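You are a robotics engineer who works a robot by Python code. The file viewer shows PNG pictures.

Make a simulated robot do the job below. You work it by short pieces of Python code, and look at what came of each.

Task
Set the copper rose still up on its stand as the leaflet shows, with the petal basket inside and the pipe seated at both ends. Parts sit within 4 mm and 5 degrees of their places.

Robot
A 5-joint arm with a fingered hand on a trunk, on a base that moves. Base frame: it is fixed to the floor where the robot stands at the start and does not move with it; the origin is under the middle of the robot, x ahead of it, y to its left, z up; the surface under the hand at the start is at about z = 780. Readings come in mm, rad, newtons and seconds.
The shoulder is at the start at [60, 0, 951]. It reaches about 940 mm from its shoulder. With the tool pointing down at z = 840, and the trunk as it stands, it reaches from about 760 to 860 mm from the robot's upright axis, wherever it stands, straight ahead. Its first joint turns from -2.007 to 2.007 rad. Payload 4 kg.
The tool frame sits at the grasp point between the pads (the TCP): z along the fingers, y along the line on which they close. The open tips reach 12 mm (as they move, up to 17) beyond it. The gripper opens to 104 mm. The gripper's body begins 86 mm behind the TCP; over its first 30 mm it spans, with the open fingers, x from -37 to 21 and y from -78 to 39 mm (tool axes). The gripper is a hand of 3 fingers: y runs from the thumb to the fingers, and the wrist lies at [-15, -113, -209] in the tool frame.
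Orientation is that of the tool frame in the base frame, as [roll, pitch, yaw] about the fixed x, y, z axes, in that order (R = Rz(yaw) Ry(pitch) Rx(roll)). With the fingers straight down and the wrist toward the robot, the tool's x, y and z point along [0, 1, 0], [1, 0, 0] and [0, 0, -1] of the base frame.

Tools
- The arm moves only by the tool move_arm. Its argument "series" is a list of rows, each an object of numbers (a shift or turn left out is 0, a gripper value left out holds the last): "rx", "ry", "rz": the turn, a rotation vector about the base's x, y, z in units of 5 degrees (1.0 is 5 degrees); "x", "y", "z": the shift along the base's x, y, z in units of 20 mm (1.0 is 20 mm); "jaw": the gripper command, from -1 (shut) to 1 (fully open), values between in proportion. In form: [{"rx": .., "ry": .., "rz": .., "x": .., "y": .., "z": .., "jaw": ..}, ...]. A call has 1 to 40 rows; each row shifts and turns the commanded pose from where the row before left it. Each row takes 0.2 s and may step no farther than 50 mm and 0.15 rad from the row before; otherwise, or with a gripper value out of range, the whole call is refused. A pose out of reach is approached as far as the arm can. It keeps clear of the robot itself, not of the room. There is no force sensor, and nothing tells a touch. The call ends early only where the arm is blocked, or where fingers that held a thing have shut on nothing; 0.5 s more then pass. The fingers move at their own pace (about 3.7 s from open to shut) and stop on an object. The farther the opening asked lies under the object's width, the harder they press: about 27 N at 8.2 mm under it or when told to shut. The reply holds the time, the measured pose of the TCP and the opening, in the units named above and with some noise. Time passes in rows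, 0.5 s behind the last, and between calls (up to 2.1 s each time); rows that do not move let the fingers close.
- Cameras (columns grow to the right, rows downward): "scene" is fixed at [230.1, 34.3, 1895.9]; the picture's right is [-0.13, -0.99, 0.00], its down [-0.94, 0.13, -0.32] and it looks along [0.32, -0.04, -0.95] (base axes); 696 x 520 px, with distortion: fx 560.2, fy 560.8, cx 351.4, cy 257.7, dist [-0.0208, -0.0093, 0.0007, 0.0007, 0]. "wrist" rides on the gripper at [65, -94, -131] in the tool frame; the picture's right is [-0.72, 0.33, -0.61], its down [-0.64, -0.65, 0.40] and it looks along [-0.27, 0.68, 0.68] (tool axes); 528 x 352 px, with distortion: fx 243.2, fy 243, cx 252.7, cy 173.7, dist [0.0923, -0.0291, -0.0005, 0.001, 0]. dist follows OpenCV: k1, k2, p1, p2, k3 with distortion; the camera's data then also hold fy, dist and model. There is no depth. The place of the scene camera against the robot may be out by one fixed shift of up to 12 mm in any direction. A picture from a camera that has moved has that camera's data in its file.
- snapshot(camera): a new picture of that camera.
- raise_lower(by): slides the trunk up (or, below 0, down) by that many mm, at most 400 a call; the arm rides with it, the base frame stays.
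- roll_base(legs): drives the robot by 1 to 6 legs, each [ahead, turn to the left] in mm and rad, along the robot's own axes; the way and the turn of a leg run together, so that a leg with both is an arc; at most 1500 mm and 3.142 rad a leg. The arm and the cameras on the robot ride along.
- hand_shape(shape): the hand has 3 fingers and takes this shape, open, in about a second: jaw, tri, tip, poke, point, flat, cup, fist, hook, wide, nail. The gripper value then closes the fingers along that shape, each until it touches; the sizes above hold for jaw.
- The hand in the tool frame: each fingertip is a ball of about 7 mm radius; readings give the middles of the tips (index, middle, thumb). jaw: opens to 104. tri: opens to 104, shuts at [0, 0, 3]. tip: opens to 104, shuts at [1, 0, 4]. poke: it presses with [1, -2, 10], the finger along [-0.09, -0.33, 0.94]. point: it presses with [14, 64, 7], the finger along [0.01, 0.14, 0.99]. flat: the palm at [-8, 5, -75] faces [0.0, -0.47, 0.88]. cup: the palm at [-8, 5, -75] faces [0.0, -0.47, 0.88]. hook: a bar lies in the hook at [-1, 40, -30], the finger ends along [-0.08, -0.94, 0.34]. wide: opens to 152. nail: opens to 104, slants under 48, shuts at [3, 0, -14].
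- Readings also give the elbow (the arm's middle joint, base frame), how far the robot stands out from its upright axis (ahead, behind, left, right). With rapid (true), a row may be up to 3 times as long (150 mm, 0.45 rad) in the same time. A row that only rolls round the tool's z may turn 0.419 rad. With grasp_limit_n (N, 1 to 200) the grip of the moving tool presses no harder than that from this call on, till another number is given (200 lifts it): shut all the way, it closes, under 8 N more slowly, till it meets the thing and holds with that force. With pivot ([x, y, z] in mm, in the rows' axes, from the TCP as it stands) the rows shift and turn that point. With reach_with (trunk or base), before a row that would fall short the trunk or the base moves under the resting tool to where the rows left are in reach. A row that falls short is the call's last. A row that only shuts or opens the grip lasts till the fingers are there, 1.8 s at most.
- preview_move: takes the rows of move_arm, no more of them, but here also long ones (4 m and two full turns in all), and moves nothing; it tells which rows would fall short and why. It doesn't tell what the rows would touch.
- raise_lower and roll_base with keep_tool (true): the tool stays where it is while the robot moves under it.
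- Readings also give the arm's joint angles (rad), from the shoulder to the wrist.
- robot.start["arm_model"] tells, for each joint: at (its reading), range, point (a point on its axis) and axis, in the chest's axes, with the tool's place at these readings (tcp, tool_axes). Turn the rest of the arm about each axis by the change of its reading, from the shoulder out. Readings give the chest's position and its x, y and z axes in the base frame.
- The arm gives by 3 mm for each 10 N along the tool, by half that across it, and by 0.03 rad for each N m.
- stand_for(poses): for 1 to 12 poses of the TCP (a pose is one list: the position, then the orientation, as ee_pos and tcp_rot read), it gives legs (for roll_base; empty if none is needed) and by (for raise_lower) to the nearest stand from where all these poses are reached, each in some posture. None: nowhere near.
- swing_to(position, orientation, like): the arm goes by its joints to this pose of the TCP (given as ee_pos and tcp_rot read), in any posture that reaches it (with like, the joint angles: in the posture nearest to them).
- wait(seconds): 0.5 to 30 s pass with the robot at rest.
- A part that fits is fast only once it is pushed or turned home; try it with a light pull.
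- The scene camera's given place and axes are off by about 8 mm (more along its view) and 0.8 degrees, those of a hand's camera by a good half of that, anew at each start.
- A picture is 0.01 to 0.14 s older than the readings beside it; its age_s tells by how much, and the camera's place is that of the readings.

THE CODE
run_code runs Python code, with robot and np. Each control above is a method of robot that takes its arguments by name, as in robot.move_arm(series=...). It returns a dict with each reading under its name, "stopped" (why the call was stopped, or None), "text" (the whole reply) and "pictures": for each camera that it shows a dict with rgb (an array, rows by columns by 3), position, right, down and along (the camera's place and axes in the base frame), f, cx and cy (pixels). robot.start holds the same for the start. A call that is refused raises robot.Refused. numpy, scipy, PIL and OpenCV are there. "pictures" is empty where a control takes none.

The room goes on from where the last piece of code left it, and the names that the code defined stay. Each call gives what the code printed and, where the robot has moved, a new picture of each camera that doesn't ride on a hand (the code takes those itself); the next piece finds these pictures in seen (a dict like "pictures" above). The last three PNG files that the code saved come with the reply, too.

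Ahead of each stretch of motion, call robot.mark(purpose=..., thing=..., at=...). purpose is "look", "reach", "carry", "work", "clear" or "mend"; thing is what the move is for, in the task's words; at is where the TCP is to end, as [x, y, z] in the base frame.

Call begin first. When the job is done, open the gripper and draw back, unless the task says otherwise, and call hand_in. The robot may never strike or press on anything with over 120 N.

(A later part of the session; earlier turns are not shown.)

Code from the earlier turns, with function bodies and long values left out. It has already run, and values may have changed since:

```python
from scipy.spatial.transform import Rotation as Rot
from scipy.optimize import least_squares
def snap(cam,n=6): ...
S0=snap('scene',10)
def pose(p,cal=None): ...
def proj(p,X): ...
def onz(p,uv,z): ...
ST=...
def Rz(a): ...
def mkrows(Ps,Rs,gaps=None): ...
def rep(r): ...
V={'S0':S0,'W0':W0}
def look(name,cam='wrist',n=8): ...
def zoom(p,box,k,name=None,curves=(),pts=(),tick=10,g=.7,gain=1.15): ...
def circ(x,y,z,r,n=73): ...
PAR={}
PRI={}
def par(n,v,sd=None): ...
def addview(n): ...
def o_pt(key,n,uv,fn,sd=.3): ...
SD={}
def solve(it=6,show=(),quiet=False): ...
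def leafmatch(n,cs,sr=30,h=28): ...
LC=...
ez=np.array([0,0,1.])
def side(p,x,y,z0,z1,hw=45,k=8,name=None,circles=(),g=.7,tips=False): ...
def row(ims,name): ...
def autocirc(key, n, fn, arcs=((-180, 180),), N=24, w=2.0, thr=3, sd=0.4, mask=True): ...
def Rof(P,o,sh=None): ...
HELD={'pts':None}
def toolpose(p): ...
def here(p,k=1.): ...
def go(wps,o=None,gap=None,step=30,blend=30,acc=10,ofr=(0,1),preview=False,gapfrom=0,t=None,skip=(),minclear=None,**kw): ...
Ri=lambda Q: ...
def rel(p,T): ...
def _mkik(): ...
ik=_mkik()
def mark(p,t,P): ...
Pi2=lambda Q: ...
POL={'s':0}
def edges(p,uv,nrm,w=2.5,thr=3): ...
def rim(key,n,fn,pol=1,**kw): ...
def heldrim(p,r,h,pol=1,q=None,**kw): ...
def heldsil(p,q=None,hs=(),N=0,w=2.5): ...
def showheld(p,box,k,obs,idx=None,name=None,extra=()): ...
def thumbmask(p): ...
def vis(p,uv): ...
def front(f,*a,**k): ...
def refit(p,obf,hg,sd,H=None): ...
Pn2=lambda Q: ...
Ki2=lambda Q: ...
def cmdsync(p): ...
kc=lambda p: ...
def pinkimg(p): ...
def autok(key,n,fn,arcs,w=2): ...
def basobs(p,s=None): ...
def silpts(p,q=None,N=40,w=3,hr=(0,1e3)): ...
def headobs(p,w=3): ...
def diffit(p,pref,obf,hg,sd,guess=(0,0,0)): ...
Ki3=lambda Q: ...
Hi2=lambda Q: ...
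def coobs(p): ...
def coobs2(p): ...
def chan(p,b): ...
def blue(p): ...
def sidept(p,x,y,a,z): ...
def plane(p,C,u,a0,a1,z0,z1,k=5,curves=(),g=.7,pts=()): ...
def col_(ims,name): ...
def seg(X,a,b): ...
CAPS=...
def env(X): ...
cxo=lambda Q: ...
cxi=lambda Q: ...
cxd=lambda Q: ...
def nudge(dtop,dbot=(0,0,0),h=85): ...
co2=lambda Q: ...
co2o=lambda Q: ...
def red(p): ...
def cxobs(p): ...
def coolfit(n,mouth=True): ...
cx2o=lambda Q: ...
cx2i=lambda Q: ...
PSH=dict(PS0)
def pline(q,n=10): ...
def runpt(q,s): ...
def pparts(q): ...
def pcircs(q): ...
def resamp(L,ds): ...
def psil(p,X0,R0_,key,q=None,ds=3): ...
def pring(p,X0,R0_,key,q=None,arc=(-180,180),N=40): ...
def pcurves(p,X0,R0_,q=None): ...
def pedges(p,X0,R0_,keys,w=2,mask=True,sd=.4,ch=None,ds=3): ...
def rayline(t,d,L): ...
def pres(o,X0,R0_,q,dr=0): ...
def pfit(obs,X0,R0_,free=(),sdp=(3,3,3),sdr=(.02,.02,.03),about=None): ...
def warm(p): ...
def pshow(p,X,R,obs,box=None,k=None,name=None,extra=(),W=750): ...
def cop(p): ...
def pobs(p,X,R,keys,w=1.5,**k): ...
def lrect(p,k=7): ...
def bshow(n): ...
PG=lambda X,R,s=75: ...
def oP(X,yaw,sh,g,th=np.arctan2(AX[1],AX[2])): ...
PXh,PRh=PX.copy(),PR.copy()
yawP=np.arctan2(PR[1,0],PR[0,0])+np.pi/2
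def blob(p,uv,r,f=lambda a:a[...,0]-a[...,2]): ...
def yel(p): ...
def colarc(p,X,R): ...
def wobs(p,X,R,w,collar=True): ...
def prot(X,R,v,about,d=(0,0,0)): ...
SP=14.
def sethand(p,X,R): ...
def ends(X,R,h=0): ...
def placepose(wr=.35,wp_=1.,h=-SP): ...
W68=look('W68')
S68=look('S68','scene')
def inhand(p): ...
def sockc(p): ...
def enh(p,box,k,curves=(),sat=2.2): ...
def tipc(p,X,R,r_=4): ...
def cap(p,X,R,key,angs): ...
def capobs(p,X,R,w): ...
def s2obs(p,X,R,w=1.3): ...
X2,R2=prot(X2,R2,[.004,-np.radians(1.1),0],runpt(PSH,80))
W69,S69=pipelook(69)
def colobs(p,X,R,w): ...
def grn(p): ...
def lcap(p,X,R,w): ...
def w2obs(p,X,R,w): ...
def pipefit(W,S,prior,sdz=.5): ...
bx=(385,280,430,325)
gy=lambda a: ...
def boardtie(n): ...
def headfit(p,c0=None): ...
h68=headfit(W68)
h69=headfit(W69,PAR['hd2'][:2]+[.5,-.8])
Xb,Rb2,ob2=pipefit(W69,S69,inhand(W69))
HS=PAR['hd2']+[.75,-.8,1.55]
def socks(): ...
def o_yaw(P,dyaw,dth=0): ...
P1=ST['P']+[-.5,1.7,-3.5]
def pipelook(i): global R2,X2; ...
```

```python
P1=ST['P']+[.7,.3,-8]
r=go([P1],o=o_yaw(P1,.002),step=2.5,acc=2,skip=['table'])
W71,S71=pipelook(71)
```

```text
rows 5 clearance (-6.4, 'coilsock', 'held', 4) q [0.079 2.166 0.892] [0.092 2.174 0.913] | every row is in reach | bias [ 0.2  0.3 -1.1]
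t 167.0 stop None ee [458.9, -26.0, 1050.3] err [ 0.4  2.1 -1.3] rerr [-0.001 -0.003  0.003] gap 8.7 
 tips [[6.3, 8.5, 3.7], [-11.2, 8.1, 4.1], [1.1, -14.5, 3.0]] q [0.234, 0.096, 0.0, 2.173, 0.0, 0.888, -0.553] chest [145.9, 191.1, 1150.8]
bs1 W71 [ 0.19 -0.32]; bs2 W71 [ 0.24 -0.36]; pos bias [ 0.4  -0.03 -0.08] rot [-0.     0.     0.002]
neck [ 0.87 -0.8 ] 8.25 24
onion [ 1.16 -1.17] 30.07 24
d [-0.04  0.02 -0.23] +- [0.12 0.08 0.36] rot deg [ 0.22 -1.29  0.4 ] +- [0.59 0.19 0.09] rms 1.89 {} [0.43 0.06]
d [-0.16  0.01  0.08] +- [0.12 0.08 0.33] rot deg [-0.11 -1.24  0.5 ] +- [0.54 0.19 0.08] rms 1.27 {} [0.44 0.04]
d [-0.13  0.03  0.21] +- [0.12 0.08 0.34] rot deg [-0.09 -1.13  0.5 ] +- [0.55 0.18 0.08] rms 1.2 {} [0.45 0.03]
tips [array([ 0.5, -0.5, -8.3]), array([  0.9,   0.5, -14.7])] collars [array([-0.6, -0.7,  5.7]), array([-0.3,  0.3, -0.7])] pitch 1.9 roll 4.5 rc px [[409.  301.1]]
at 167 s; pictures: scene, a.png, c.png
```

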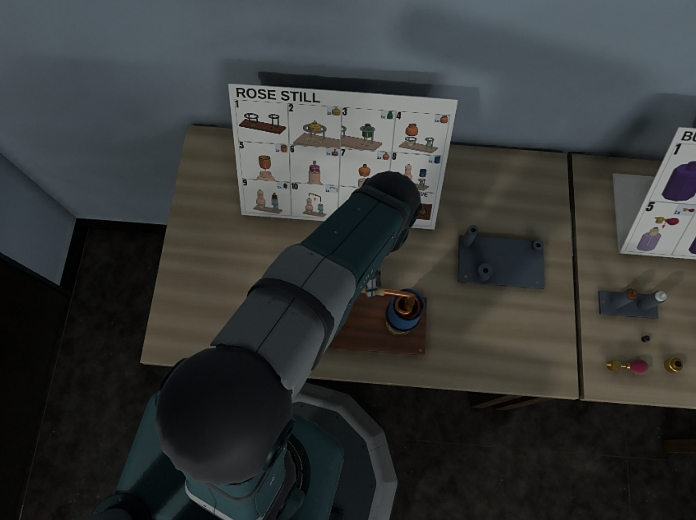

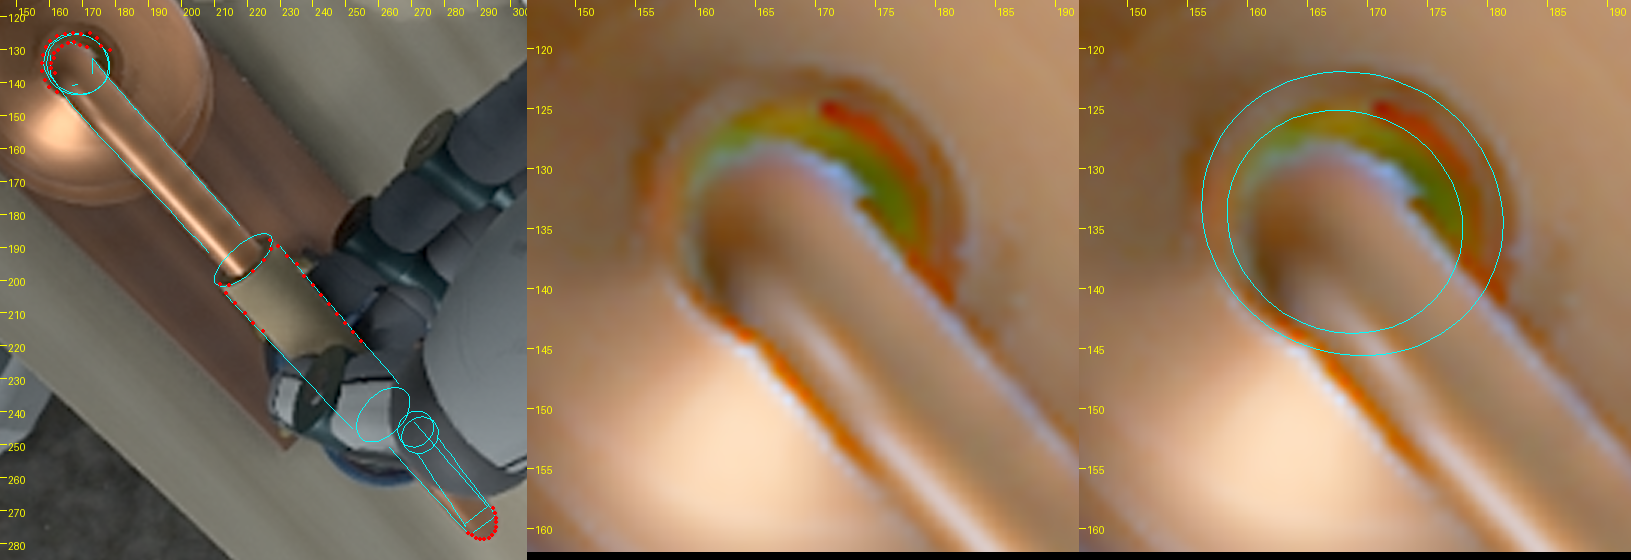

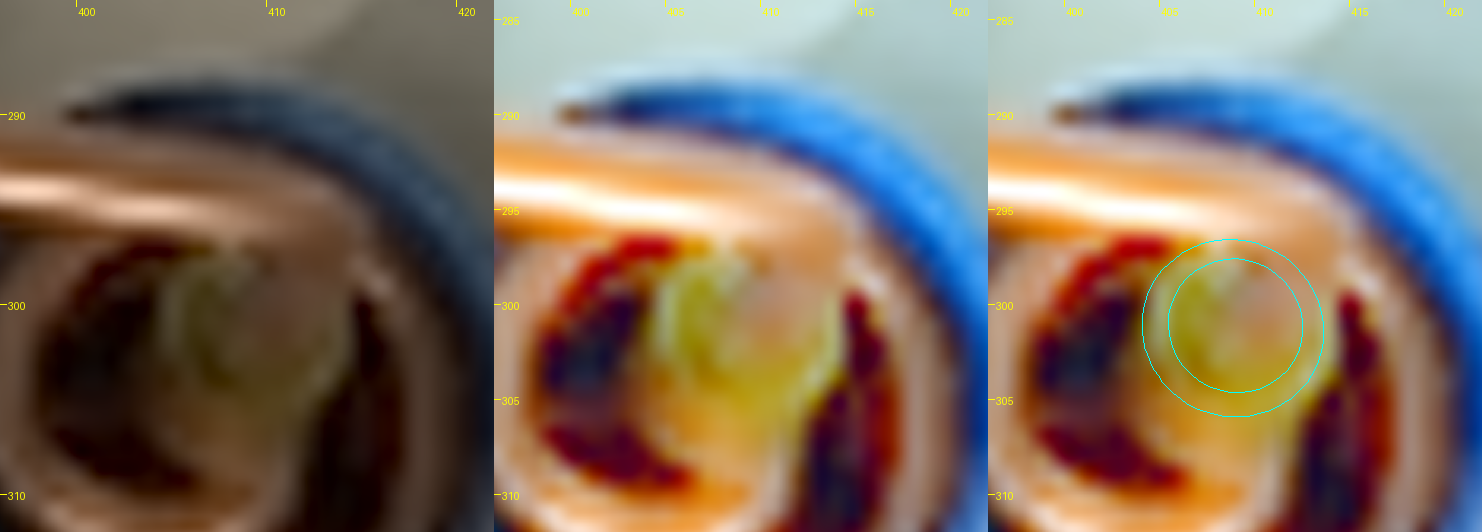

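```python
SR=PAR['cx2']+[.2,-.6,0];Xs=PG(X2,R2,80);Xu=HS+(SR-HS)*80/149.5;e=(SR-HS)*[1,1,0];e/=np.linalg.norm(e);n_=np.cross(ez,e);dl=(Xu-Xs)@n_;da=(Xu-Xs)@e;print('lateral',dl,'along',da,'yaw',np.degrees(np.arctan2(R2[:,0]@n_,R2[:,0]@e)))
dl_=np.clip(dl,0,3.5)*.9;dth=dl_/45*.85
P1=ST['P']+n_*dl_+e*np.clip(da,-1,1)*.5+[0,0,-5.5]
r=go([P1],o=o_yaw(P1,.377*dl_/45,dth),step=2,acc=2,skip=['table'])
W72,S72=pipelook(72);Xs=PG(X2,R2,80);print('lateral',(Xu-Xs)@n_,'along',(Xu-Xs)@e)
```

```text
lateral 4.138859851604346 along -1.2957351716749788 yaw -1.7979084721523244
rows 4 clearance (-7.2, 'coilsock', 'held', 3) q [0.102 2.13  0.9  ] [0.149 2.166 0.939] | every row is in reach | bias [ 0.5 -0.  -1.2]
t 168.1 stop None ee [463.0, -28.8, 1048.9] err [ 1.3 -0.5  2.8] rerr [ 0.001 -0.001 -0.001] gap 8.8 
 tips [[5.3, 7.1, 3.7], [-11.2, 6.9, 2.6], [0.5, -16.6, 3.4]] q [0.227, 0.154, 0.0, 2.122, 0.0, 0.944, -0.571] chest [145.7, 191.3, 1150.9]
bs1 W72 [ 0.06 -0.03]; bs2 W72 [ 0.54 -0.1 ]; pos bias [0.4  0.27 2.41] rot [-0.001  0.    -0.002]
neck [ 0.58 -0.53] 8.26 22
onion [ 0.74 -0.71] 29.95 23
d [-0.34 -0.46  1.85] +- [0.11 0.08 0.38] rot deg [ 1.02 -1.97 -0.24] +- [0.51 0.21 0.08] rms 2.15 {} [0.35 0.  ]
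d [-0.45 -0.44  2.26] +- [0.11 0.07 0.38] rot deg [ 0.5  -2.04 -0.22] +- [0.51 0.2  0.07] rms 1.41 {} [ 0.36 -0.05]
d [-0.44 -0.42  2.52] +- [0.11 0.07 0.36] rot deg [ 0.52 -1.88 -0.24] +- [0.5  0.18 0.07] rms 1.0 {} [ 0.38 -0.09]
tips [array([ 0.6,  0.4, -9.3]), array([  0.7,   1. , -14.5])] collars [array([0.1, 0.2, 4.7]), array([ 0.2,  0.7, -0.5])] pitch 1.4 roll 1.9 rc px [[408.8 300.7]]
lateral 1.6288563073229405 along -0.26143468426596855
at 168 s; pictures: scene, a.png, c.png
```

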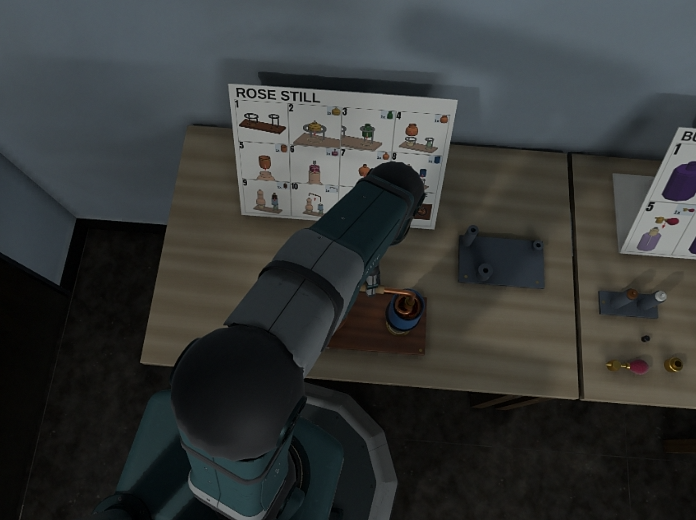

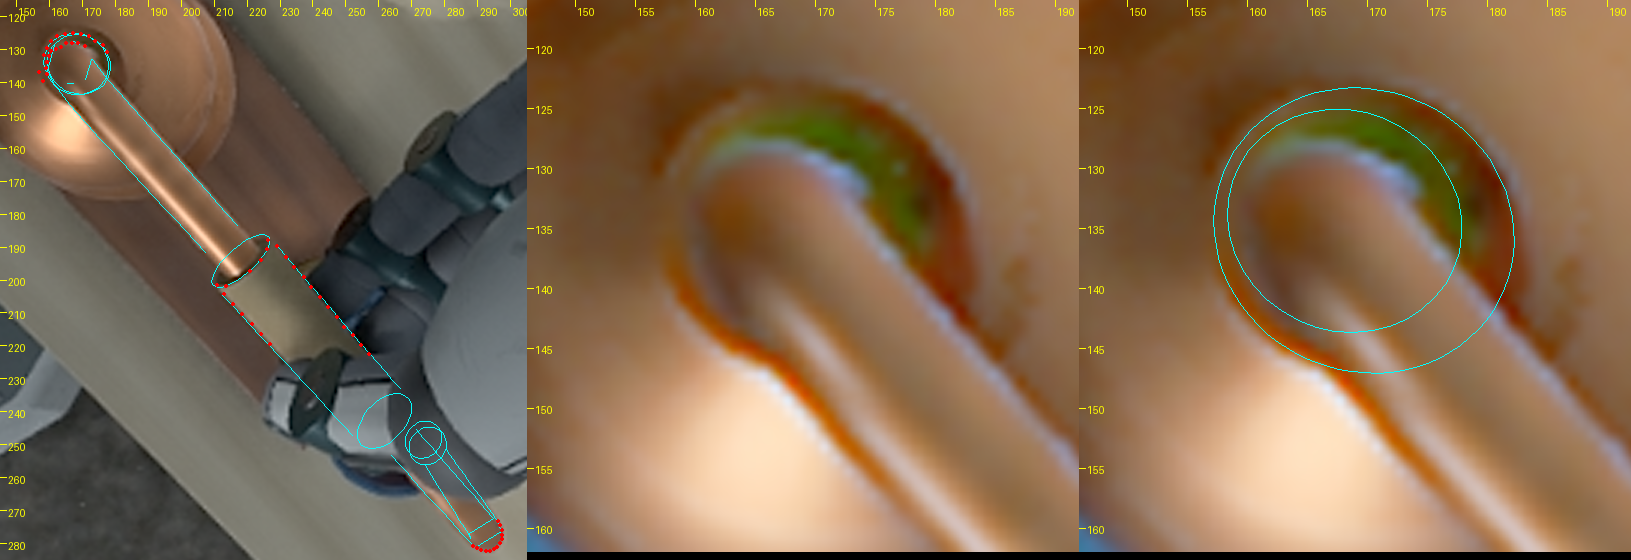

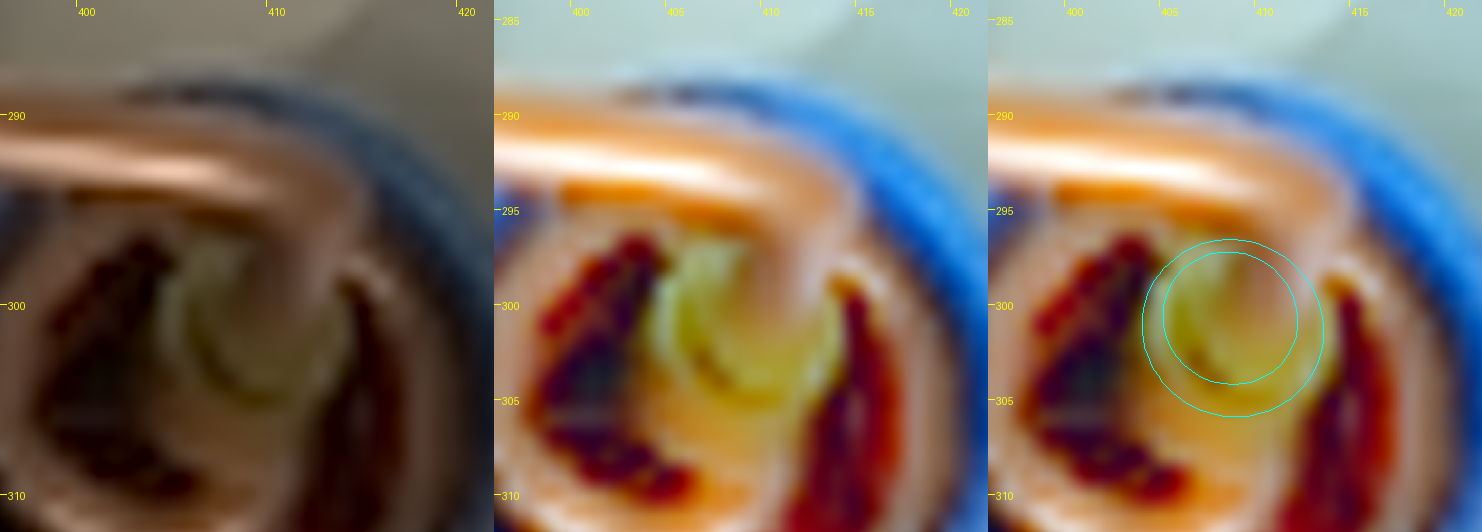

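```python
mark('clear','pipe',ST['P']+[45,-4,60])
P1=ST['P']+[.5,0,3.5]
rows=mkrows([P1],[Rof(P1,ST['o'])])+[{'jaw':float(38/52-1)}]
r=robot.move_arm(series=rows);ST['P']=P1;ST['R']=Rof(P1,ST['o']);rep(r)
W73=look('W73');addview('W73');S73=look('S73','scene');addview('S73');leafmatch('W73',LC,10);solve(it=2,quiet=True);boardtie('W73');solve(it=3,quiet=True);HELD['pts']=None
X3,R3=prot(X2,R2,[0,-.02,0],runpt(PSH,80));X30,R30=X3,R3
for w in (3,2,1.5):
    o73=front(pedges,W73,X3,R3,['sl',('s0',(-70,70))],w=w)+colobs(W73,X3,R3,w)+s2obs(S73,X3,R3);X3,R3=pfit(o73,X30,R30,sdp=(1,2,.5),sdr=(.03,.005,.03),about=runpt(PSH,80))
print('lateral',(Xu-PG(X3,R3,80))@n_,[(e_-s).round(1) for e_,s in zip(ends(X3,R3,0),socks())])
row([pshow(W73,X3,R3,o73,box=(135,105,305,285),W=700),zoom(S73,(375,270,430,325),12.5)],'a.png')
L_=X3+pline(PSH,4)@R3.T;CAPS['pipe']=[(a,b,4.) for a,b in zip(L_[:-1],L_[1:])]+[(PG(X3,R3,50),PG(X3,R3,101),7.3)]
Pt,Rt=toolpose(W73);res=[];K=np.array([*socks(),PG(X3,R3,5),PG(X3,R3,145),[*PAR['L'],850],[*PAR['Rr'],880]])
for x_ in range(480,660,30):
  for y_ in range(-160,300,30):
    for th in (0,.2,.4,.7):
      for ro in (-.9,-.57,-.3,0,.3):
        P=np.array([x_,y_,1115.]);R=Rof(P,[th,ro]);q=ik(P,R)
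        if q[1]>2.5 or q[0]<-.25: continue
        Kt=Pt+((K-P)@R)@Rt.T;uv=proj(W73,Kt)
        if not vis(W73,uv).all(): continue
        c=P+R@[65,-94,-131];d=c-K[:2];D=np.linalg.norm(d,axis=1);res.append((round((D*D/np.linalg.norm(d[:,:2],axis=1)).max()/243,2),x_,y_,th,ro,uv[:2].round().tolist()))
res.sort();print(len(res));[print(x) for x in res[:8]];[print(x) for x in [y for y in res if y[3]==.7 and y[4]==-.57][:8]]
```

```text
t 169.6 stop None ee [462.4, -29.7, 1048.4] err [ 0.2 -1.4 -1.2] rerr [ 0.001 -0.001 -0.002] gap 36.4 
 tips [[6.6, 26.2, 4.3], [-11.2, 26.6, 4.1], [-0.6, -26.1, 2.6]] q [0.229, 0.15, 0.0, 2.121, 0.0, 0.946, -0.572] chest [145.9, 190.9, 1150.8]
bs1 W73 [ 0.49 -0.07]; bs2 W73 [ 0.64 -0.19]; d [ 0.    0.52 -0.66] +- [0.14 0.07 0.6 ] rot deg [-0.48  0.65 -0.41] +- [0.89 0.46 0.15] rms 1.9 {} [ 0.38 -0.19]
d [-0.21  0.52 -0.53] +- [0.14 0.06 0.55] rot deg [-0.51  0.52 -0.57] +- [0.78 0.41 0.13] rms 0.99 {} [ 0.41 -0.2 ]
d [-0.17  0.5  -0.54] +- [0.13 0.06 0.55] rot deg [-0.42  0.38 -0.58] +- [0.74 0.37 0.12] rms 0.88 {} [ 0.41 -0.2 ]
lateral 1.1134888722104317 [array([ 1.3, -0.1,  3.1]), array([-0.8,  0.1, -0.2])]
116
(np.float64(2.49), 570, 80, 0.4, 0.3, [[245.0, 317.0], [331.0, 316.0]])
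(np.float64(2.57), 600, -40, 0.7, 0, [[111.0, 311.0], [241.0, 308.0]])
(np.float64(2.6), 600, -70, 0.7, 0, [[81.0, 318.0], [226.0, 306.0]])
(np.float64(2.64), 570, -10, 0.7, -0.3, [[124.0, 252.0], [229.0, 303.0]])
(np.float64(2.74), 570, -40, 0.7, -0.3, [[95.0, 247.0], [216.0, 294.0]])
(np.float64(2.77), 600, -70, 0.7, -0.57, [[25.0, 216.0], [150.0, 302.0]])
(np.float64(2.78), 570, -100, 0.7, 0, [[55.0, 301.0], [215.0, 284.0]])
(np.float64(2.83), 570, -70, 0.7, -0.3, [[62.0, 245.0], [201.0, 287.0]])
(np.float64(2.77), 600, -70, 0.7, -0.57, [[25.0, 216.0], [150.0, 302.0]])
(np.float64(2.84), 570, -40, 0.7, -0.57, [[85.0, 208.0], [184.0, 294.0]])
(np.float64(2.95), 570, -10, 0.7, -0.57, [[111.0, 222.0], [194.0, 308.0]])
(np.float64(2.97), 570, -70, 0.7, -0.57, [[54.0, 196.0], [172.0, 282.0]])
(np.float64(3.26), 540, -70, 0.7, -0.57, [[79.0, 175.0], [191.0, 263.0]])
(np.float64(3.46), 540, -40, 0.7, -0.57, [[111.0, 188.0], [205.0, 275.0]])
(np.float64(3.49), 540, -100, 0.7, -0.57, [[41.0, 164.0], [175.0, 253.0]])
(np.float64(3.64), 510, -70, 0.7, -0.57, [[100.0, 154.0], [209.0, 244.0]])
at 170 s; pictures: scene, a.png
```

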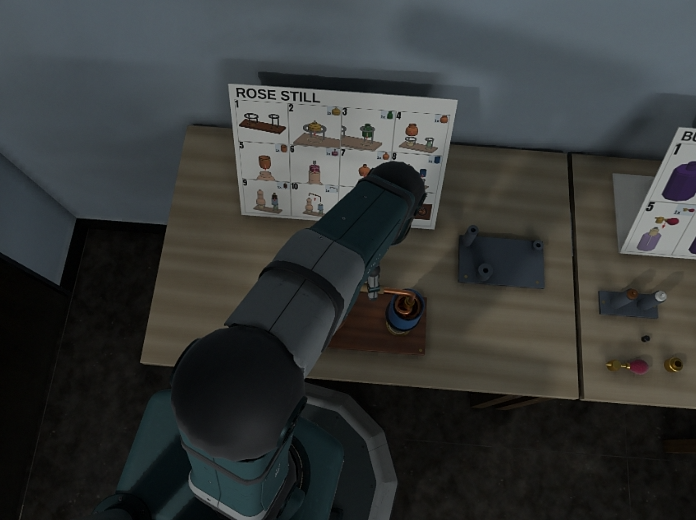

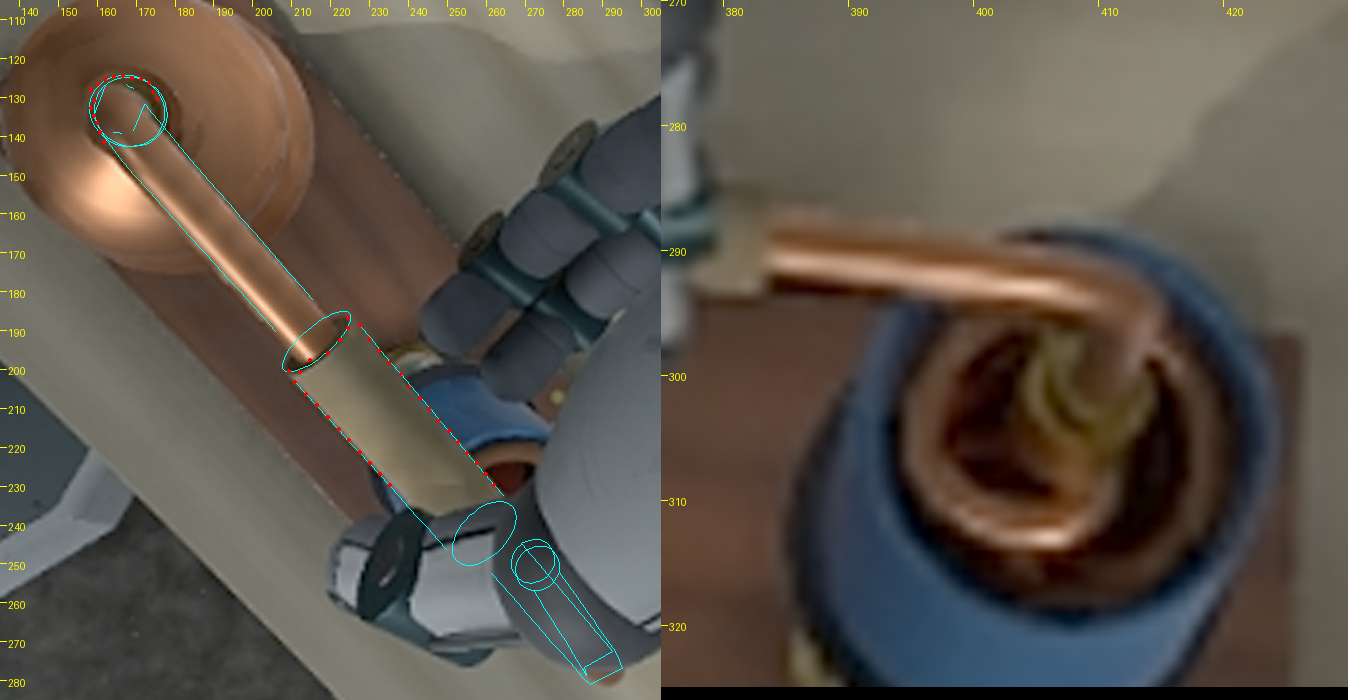

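```python
Pe=np.array([575,-40,1118.]);wp=[ST['P']-ST['R'][:,2]*65,Pe]
mark('clear','pipe',Pe)
r=go(wp,blend=35,step=28,acc=8,minclear=5)
W74=look('W74',n=12);addview('W74');S74=look('S74','scene');addview('S74');print(leafmatch('W74',LC,10));solve(it=3,quiet=True)
zoom(W74,(0,0,528,352),2,'a.png',tick=50)
row([plane(W74,HS[:2],e,-40,190,900,1080,3.4),pshow(W74,X3,R3,[],W=750,extra=sockc(W74))],'b.png')
row([side(W74,*HS[:2],1010,1060,22,14,circles=[(HS[2],8.25)]),side(W74,*SR[:2],950,1000,22,14,circles=[(SR[2],8.25)])],'c.png')
```

```text
rows 9 clearance (9.4, 'pipe', 'thumb', 0) q [0.145 1.666 0.959] [0.324 2.115 1.228] | every row is in reach | bias [-0.1  0.  -0.7]
t 171.9 stop None ee [575.3, -39.5, 1118.5] err [0.3 0.5 0.5] rerr [-0.    -0.001 -0.001] gap 36.9 
 tips [[6.6, 26.2, 4.3], [-11.2, 26.6, 4.1], [-0.6, -26.1, 2.6]] q [0.094, 0.33, 0.0, 1.66, 0.0, 1.227, -0.571] chest [145.8, 190.9, 1150.8]
16
at 172 s; pictures: scene, a.png, b.png, c.png
```

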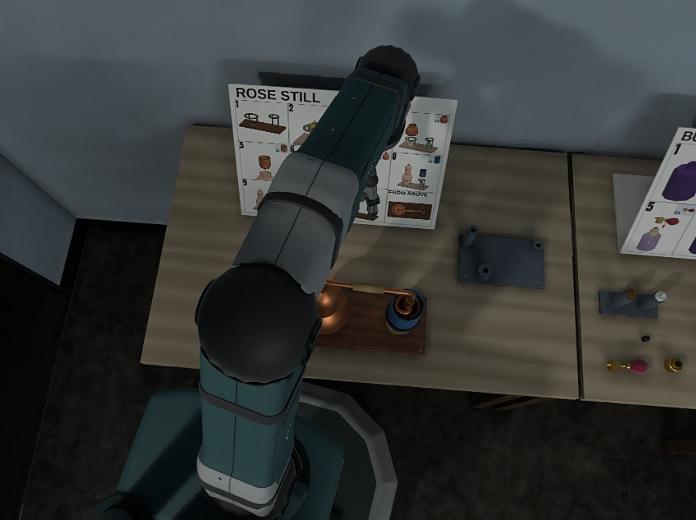

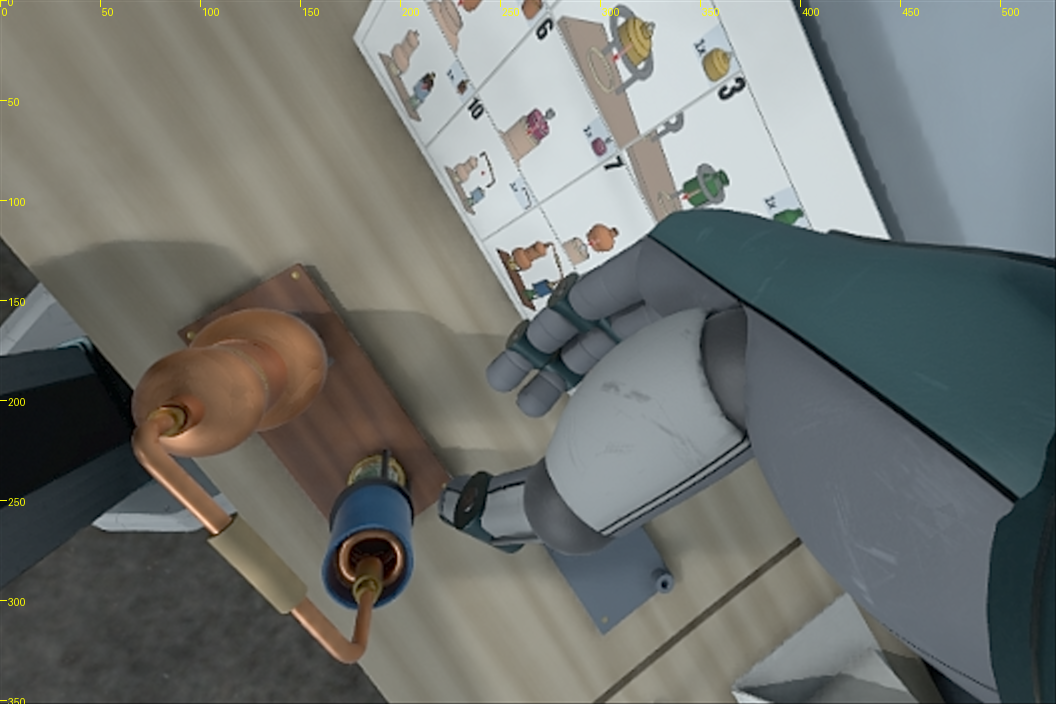

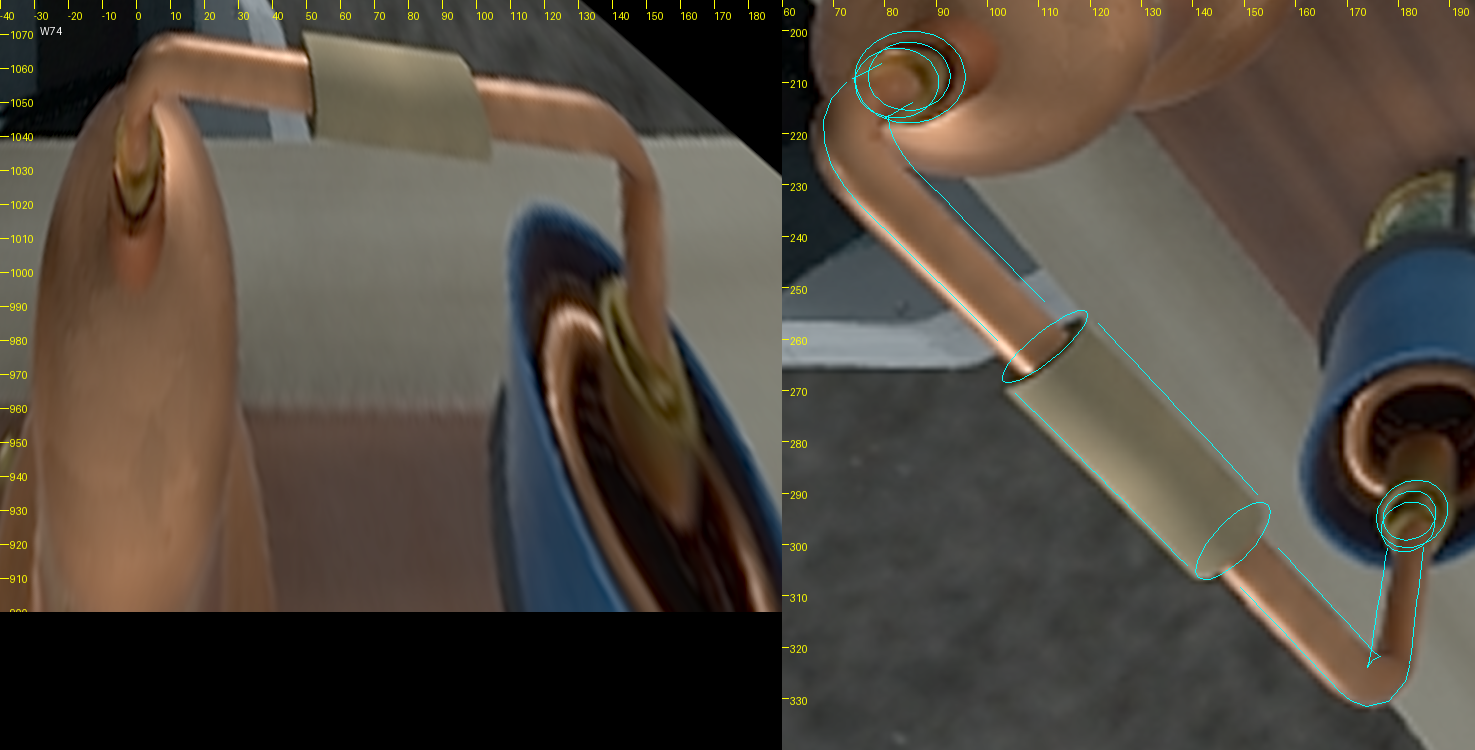

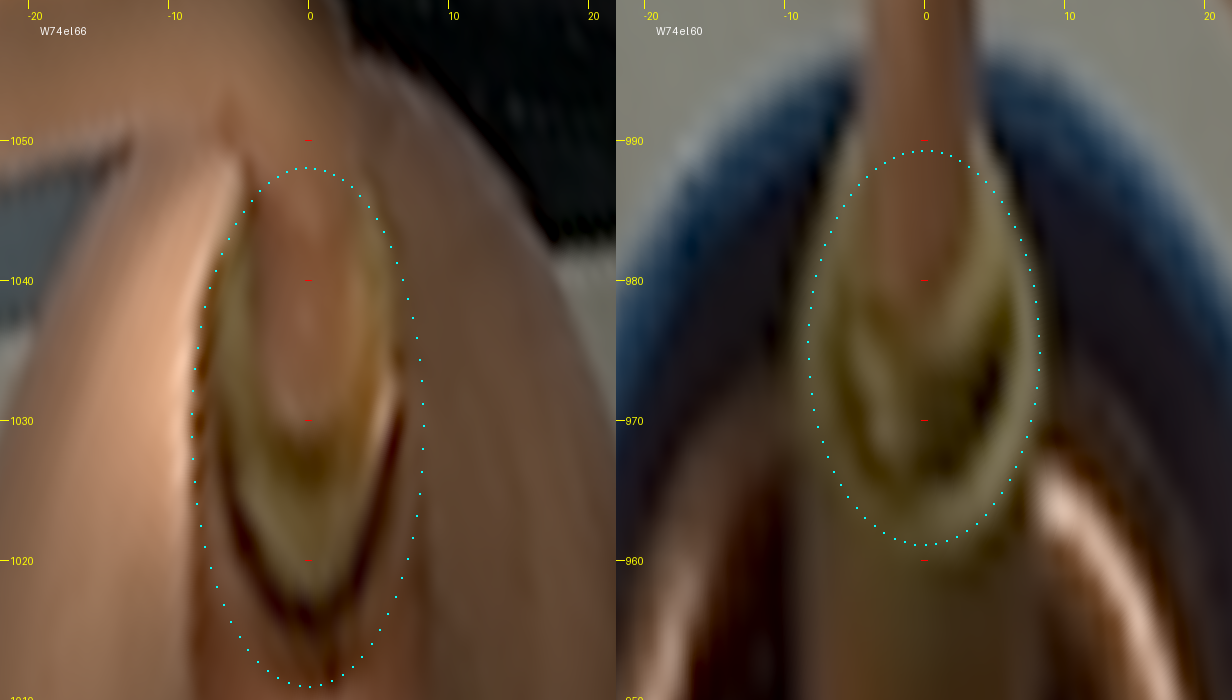

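```python
X4,R4=X3,R3
for w in (2.2,1.5,1.5):
    o74=pedges(W74,X4,R4,['sl','rr','rb',('s0',(-70,70))],w=w)+pobs(W74,X4,R4,['lr','rl'],w=w)+pobs(S74,X4,R4,['rr','sl'],w=1.3)+front(pedges,W73,X4,R4,['sl',('s0',(-70,70))],w=w)+colobs(W73,X4,R4,w)
    X4,R4=pfit(o74,X3,R3,sdp=(2,2,3),sdr=(.03,.03,.03),about=runpt(PSH,80))
a,b=ends(X4,R4,0);print('left collar vs stand axis',(a[:2]-PAR['L']).round(1),'over socket',round(a[2]-HS[2],1),'| right',(b[:2]-PAR['Rr']).round(1),round(b[2]-SR[2],1))
print('rotation vs holder pose deg',np.degrees(Rot.from_matrix(PRh.T@R4).as_rotvec()).round(1))
print('head socket vs L',(HS[:2]-PAR['L']).round(1),'coil socket vs R',(SR[:2]-PAR['Rr']).round(1),'cooler',(PAR['co2'][:2]-PAR['Rr']).round(1))
row([pshow(W74,X4,R4,o74,W=700),zoom(S74,(300,260,440,365),6.5)],'a.png')
row([zoom(S0,(120,60,696,420),1.4,tick=100),zoom(S74,(120,60,696,420),1.4,tick=100)],'b.png')
```

```text
d [ 0.13 -0.16  0.99] +- [0.1  0.07 0.17] rot deg [ 2.02 -0.34  0.04] +- [0.28 0.15 0.08] rms 1.1 {} [ 0.05 -0.17 -0.06]
d [ 0.18 -0.2   1.03] +- [0.09 0.07 0.17] rot deg [ 2.56 -0.19 -0.03] +- [0.29 0.15 0.08] rms 1.02 {} [ 0.07 -0.13 -0.04]
d [ 0.17 -0.2   1.  ] +- [0.09 0.07 0.17] rot deg [ 2.69 -0.15 -0.06] +- [0.29 0.15 0.08] rms 1.01 {} [ 0.06 -0.1  -0.03]
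left collar vs stand axis [ 0.8 -3.3] over socket 3.9 | right [ 1.4 -2.5] 1.1
rotation vs holder pose deg [ 4.2  0.5 -1.4]
head socket vs L [-1.  -2.8] coil socket vs R [-0.6 -2.1] cooler [-0.3 -1.1]
at 172 s; pictures: a.png, b.png
```

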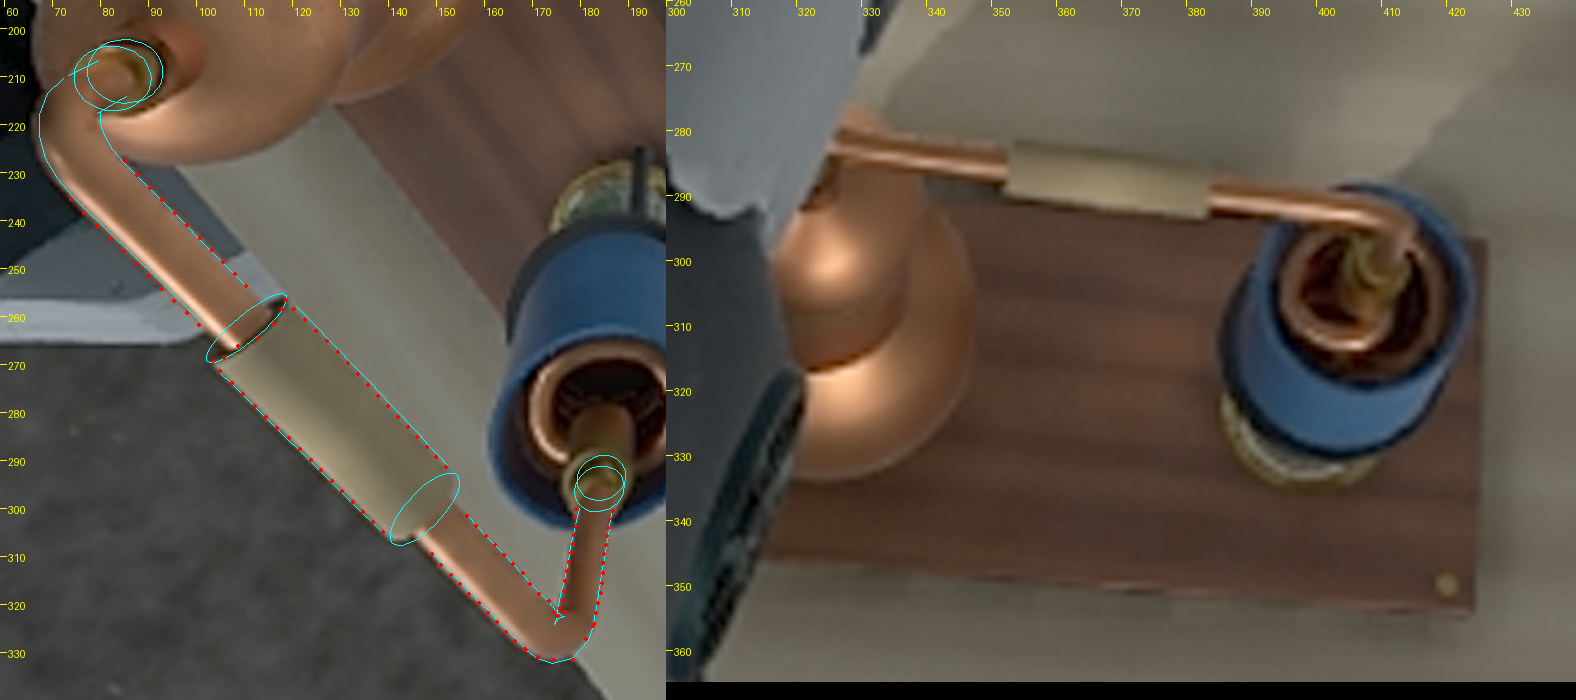

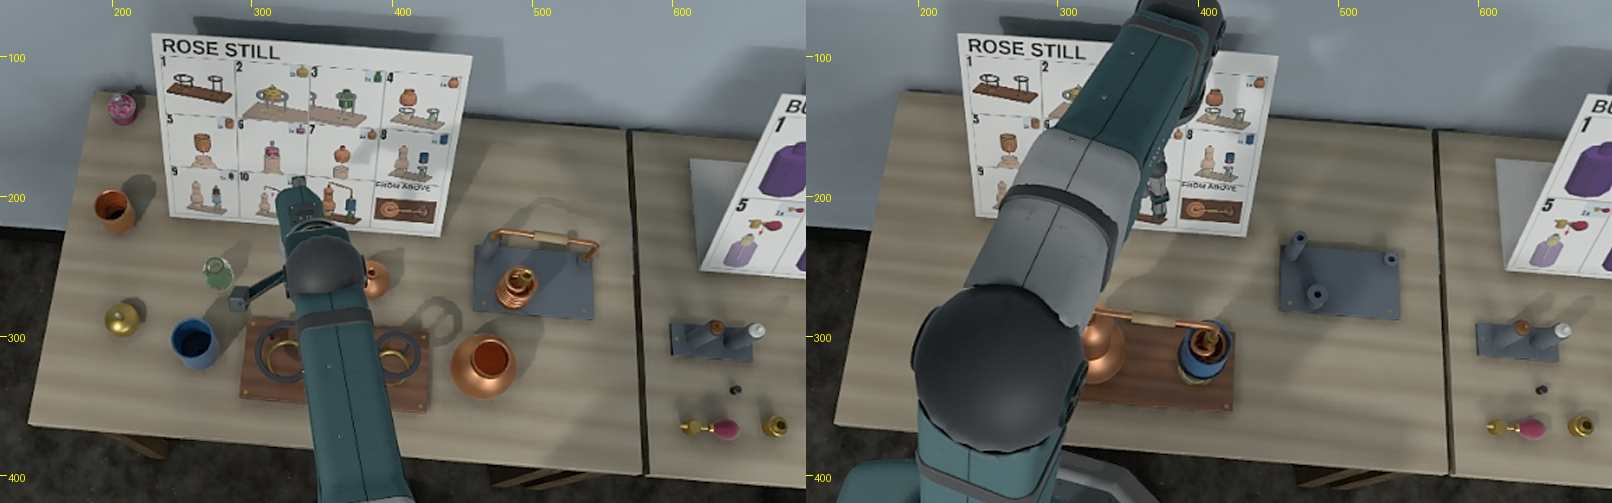

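```python
for k,p,s in (('bs3',W74,(221.5,243)),('bs4',S74,(420,350))):
    par(k,np.ravel(onz(p,np.array([s]),794)),[50,50,.5])
for k,ns in (('bs1',['W74','S1','S21']),('bs2',['S63','S55']),('bs4',['S74','S68','S73','W51','W58','W59'])):
    for n in ns:
        p=V[n];X=PAR[k];uv0=proj(p,X[None])[0];r_=3.8*p['f']/np.linalg.norm(pose(p)[0]-X)+1.2;uv=blob(p,uv0,r_,gy);print(k,n,(uv-uv0).round(2),end='; ')
        if np.linalg.norm(uv-uv0)<1.2: o_pt(k,n,uv,(lambda k:lambda Q:Q[k])(k),.2)
PAR.pop('bs3');PRI.pop('bs3')
par('co3',PAR['co2'],[2,2,.3]);co3=lambda Q:(*Q['co3'],29.6)
par('cx3',PAR['cx2'],[2,2,1]);cx3=lambda Q:(*Q['cx3'],8.25)
for w in (1.6,1.2):
    autocirc('co3','W74',co3,[(100,165),(195,260)],w=w,N=48);autocirc('co3','S74',co3,[(95,165)],w=w,N=48,mask=False);rim('co3i','S74',lambda Q:(*Q['co3'],26.3),arcs=[(-90,90)],w=w,N=36,mask=False);rim('co3i','W74',lambda Q:(*Q['co3'],26.3),arcs=[(-80,80)],w=w,N=36)
    rim('cx3','W74',cx3,pol=-1,arcs=[(-130,-55),(55,130)],w=w,N=36);rim('cx3','S74',cx3,pol=-1,arcs=[(-130,-60),(60,120)],w=w,N=36,mask=False);solve(it=4,quiet=True)
print();print(PAR['aW74'],PAR['co3'],PAR['cx3'],SD['cx3'],'L',PAR['L'],'R',PAR['Rr'],'screws',PAR['bs1'],PAR['bs2'],PAR['bs4'],'mid',(PAR['bs1']+PAR['bs4'])/2,(PAR['L']+PAR['Rr'])/2)
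def tell(X,R):
    a,b=ends(X,R,0);print('  collars-sockets',(a-HS).round(1),(b-PAR['cx3']).round(1),'rot',np.degrees(Rot.from_matrix(PRh.T@R).as_rotvec()).round(1),'sleeve-stand mid',(PG(X,R,74.8)[:2]-(PAR['L']+PAR['Rr'])/2).round(1))
for nm,f in (('lum',lambda X,R,w:pedges(W74,X,R,['sl','rr','rb','rl',('s0',(-70,70))],w=w)),('lum+collars',lambda X,R,w:pedges(W74,X,R,['sl','rr','rb','rl','lb',('s0',(-70,70))],w=w)+pedges(W74,X,R,[('lc0',(-80,80),10)],w=1.2,sd=.25))):
    X4,R4=X3,R3
    for w in (2,1.5):
        o74=f(X4,R4,w)+pobs(S74,X4,R4,['rr','sl'],w=1.3)+front(pedges,W73,X4,R4,['sl',('s0',(-70,70))],w=w);X4,R4=pfit(o74,X3,R3,sdp=(2,2,3),sdr=(.03,.03,.03),about=runpt(PSH,80))
    print(nm);tell(X4,R4)
bx=(155,265,210,340)
Xi=np.r_[HS[:2],HS[2]+3];ee=PAR['cx3']-HS;Ri=Rz(np.arctan2(ee[1],ee[0]))
row([zoom(W74,bx,9.5,curves=[proj(W74,circ(*f(PAR))) for f in (co3,cx3)]),pshow(W74,X4,R4,o74,box=bx,k=9.5),pshow(W74,Xi,Ri,[],box=bx,k=9.5)],'a.png')
bx=(320,270,425,315)
col_([pshow(S74,X4,R4,o74,box=bx,k=12,extra=[proj(S74,circ(*cx3(PAR)))]),pshow(S74,Xi,Ri,[],box=bx,k=12)],'b.png')
```

```text
bs1 W74 [-0.4  -0.03]; bs1 S1 [-0.05  0.05]; bs1 S21 [-0.02  0.05]; bs2 S63 [-0.01  0.17]; bs2 S55 [-0.06  0.21]; bs4 S74 [ 0.11 -0.13]; bs4 S68 [ 0.13 -0.15]; bs4 S73 [ 0.13 -0.08]; bs4 W51 [0.05 0.08]; bs4 W58 [ 0.19 -0.35]; bs4 W59 [-0.06 -0.14]; 
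[-0.204 -0.187 -0.102 -0.001 -0.    -0.001] [442.319 -96.122 950.027] [442.587 -96.815 976.459] [0.291 0.275 0.636] L [475.127  52.023] R [443.114 -94.491] screws [536.75   95.978 793.617] [437.308 117.612 793.299] [ 383.379 -128.165  793.931] mid [460.065 -16.094 793.774] [459.121 -21.234]
d [-0.01 -0.23  1.14] +- [0.15 0.07 0.22] rot deg [ 2.17 -0.45 -0.28] +- [0.67 0.28 0.21] rms 1.11 {} [ 0.09 -0.2  -0.04]
d [-0.08 -0.24  1.39] +- [0.14 0.07 0.21] rot deg [ 3.04 -0.04 -0.46] +- [0.7  0.25 0.22] rms 0.97 {} [ 0.11 -0.21 -0.08]
lum
  collars-sockets [ 2.4 -0.4  4.5] [1.9 0.1 0.7] rot [ 4.5  0.6 -1.7] sleeve-stand mid [-2.  -2.4]
d [ 0.13 -0.24  1.07] +- [0.11 0.07 0.19] rot deg [ 1.2  -0.68  0.05] +- [0.5  0.23 0.15] rms 1.21 {} [ 0.06 -0.18 -0.03]
d [ 0.18 -0.28  1.26] +- [0.11 0.07 0.18] rot deg [ 1.95 -0.32 -0.14] +- [0.55 0.22 0.17] rms 1.01 {} [ 0.09 -0.19 -0.07]
lum+collars
  collars-sockets [ 1.6 -0.5  3.9] [ 0.8 -0.2  0.9] rot [ 3.4  0.3 -1.4] sleeve-stand mid [-2.1 -2.6]
at 172 s; pictures: a.png, b.png
```

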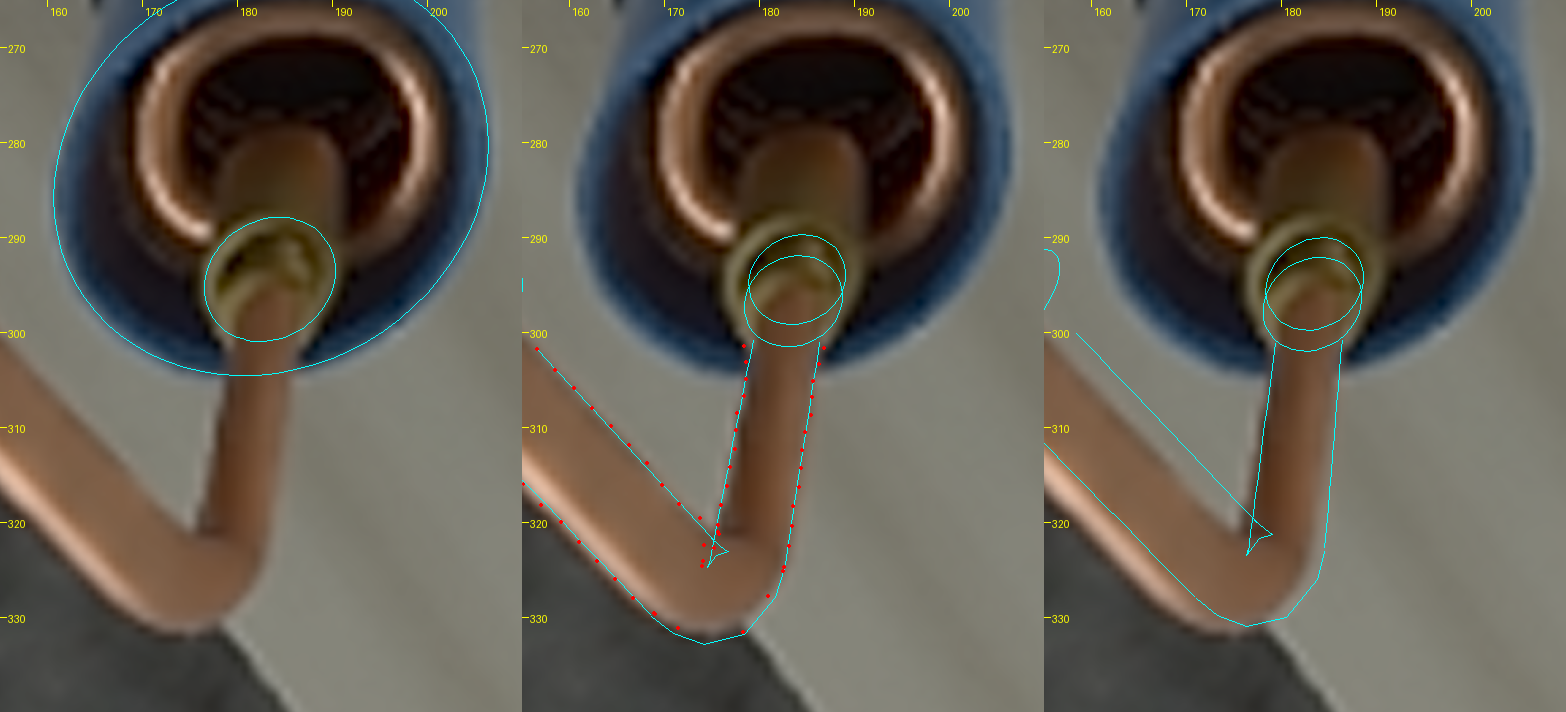

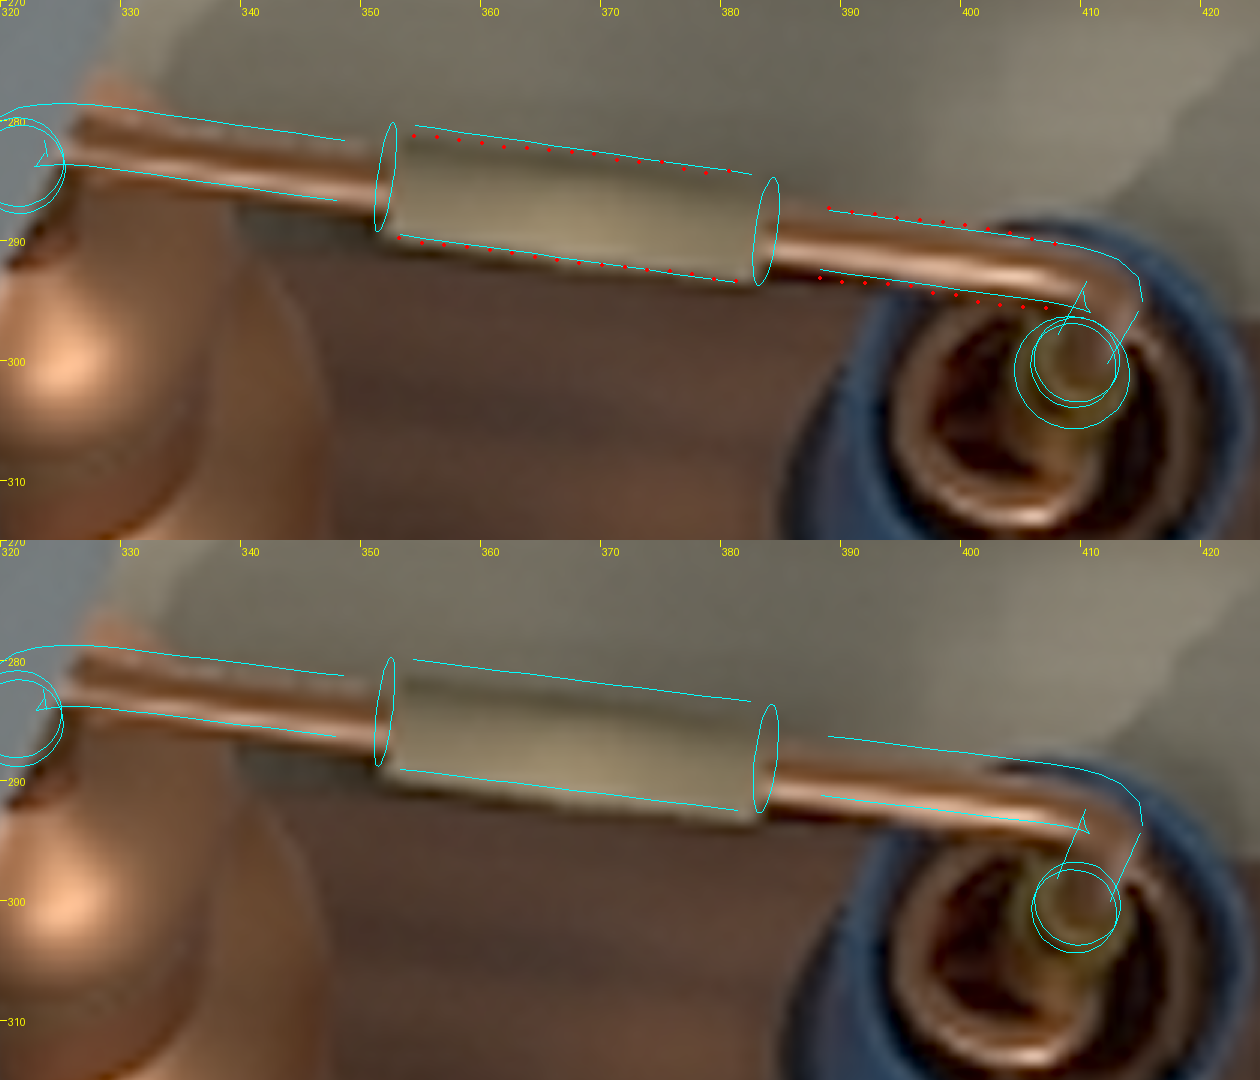

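Request:
hand_in()

```text
Handed in.
```

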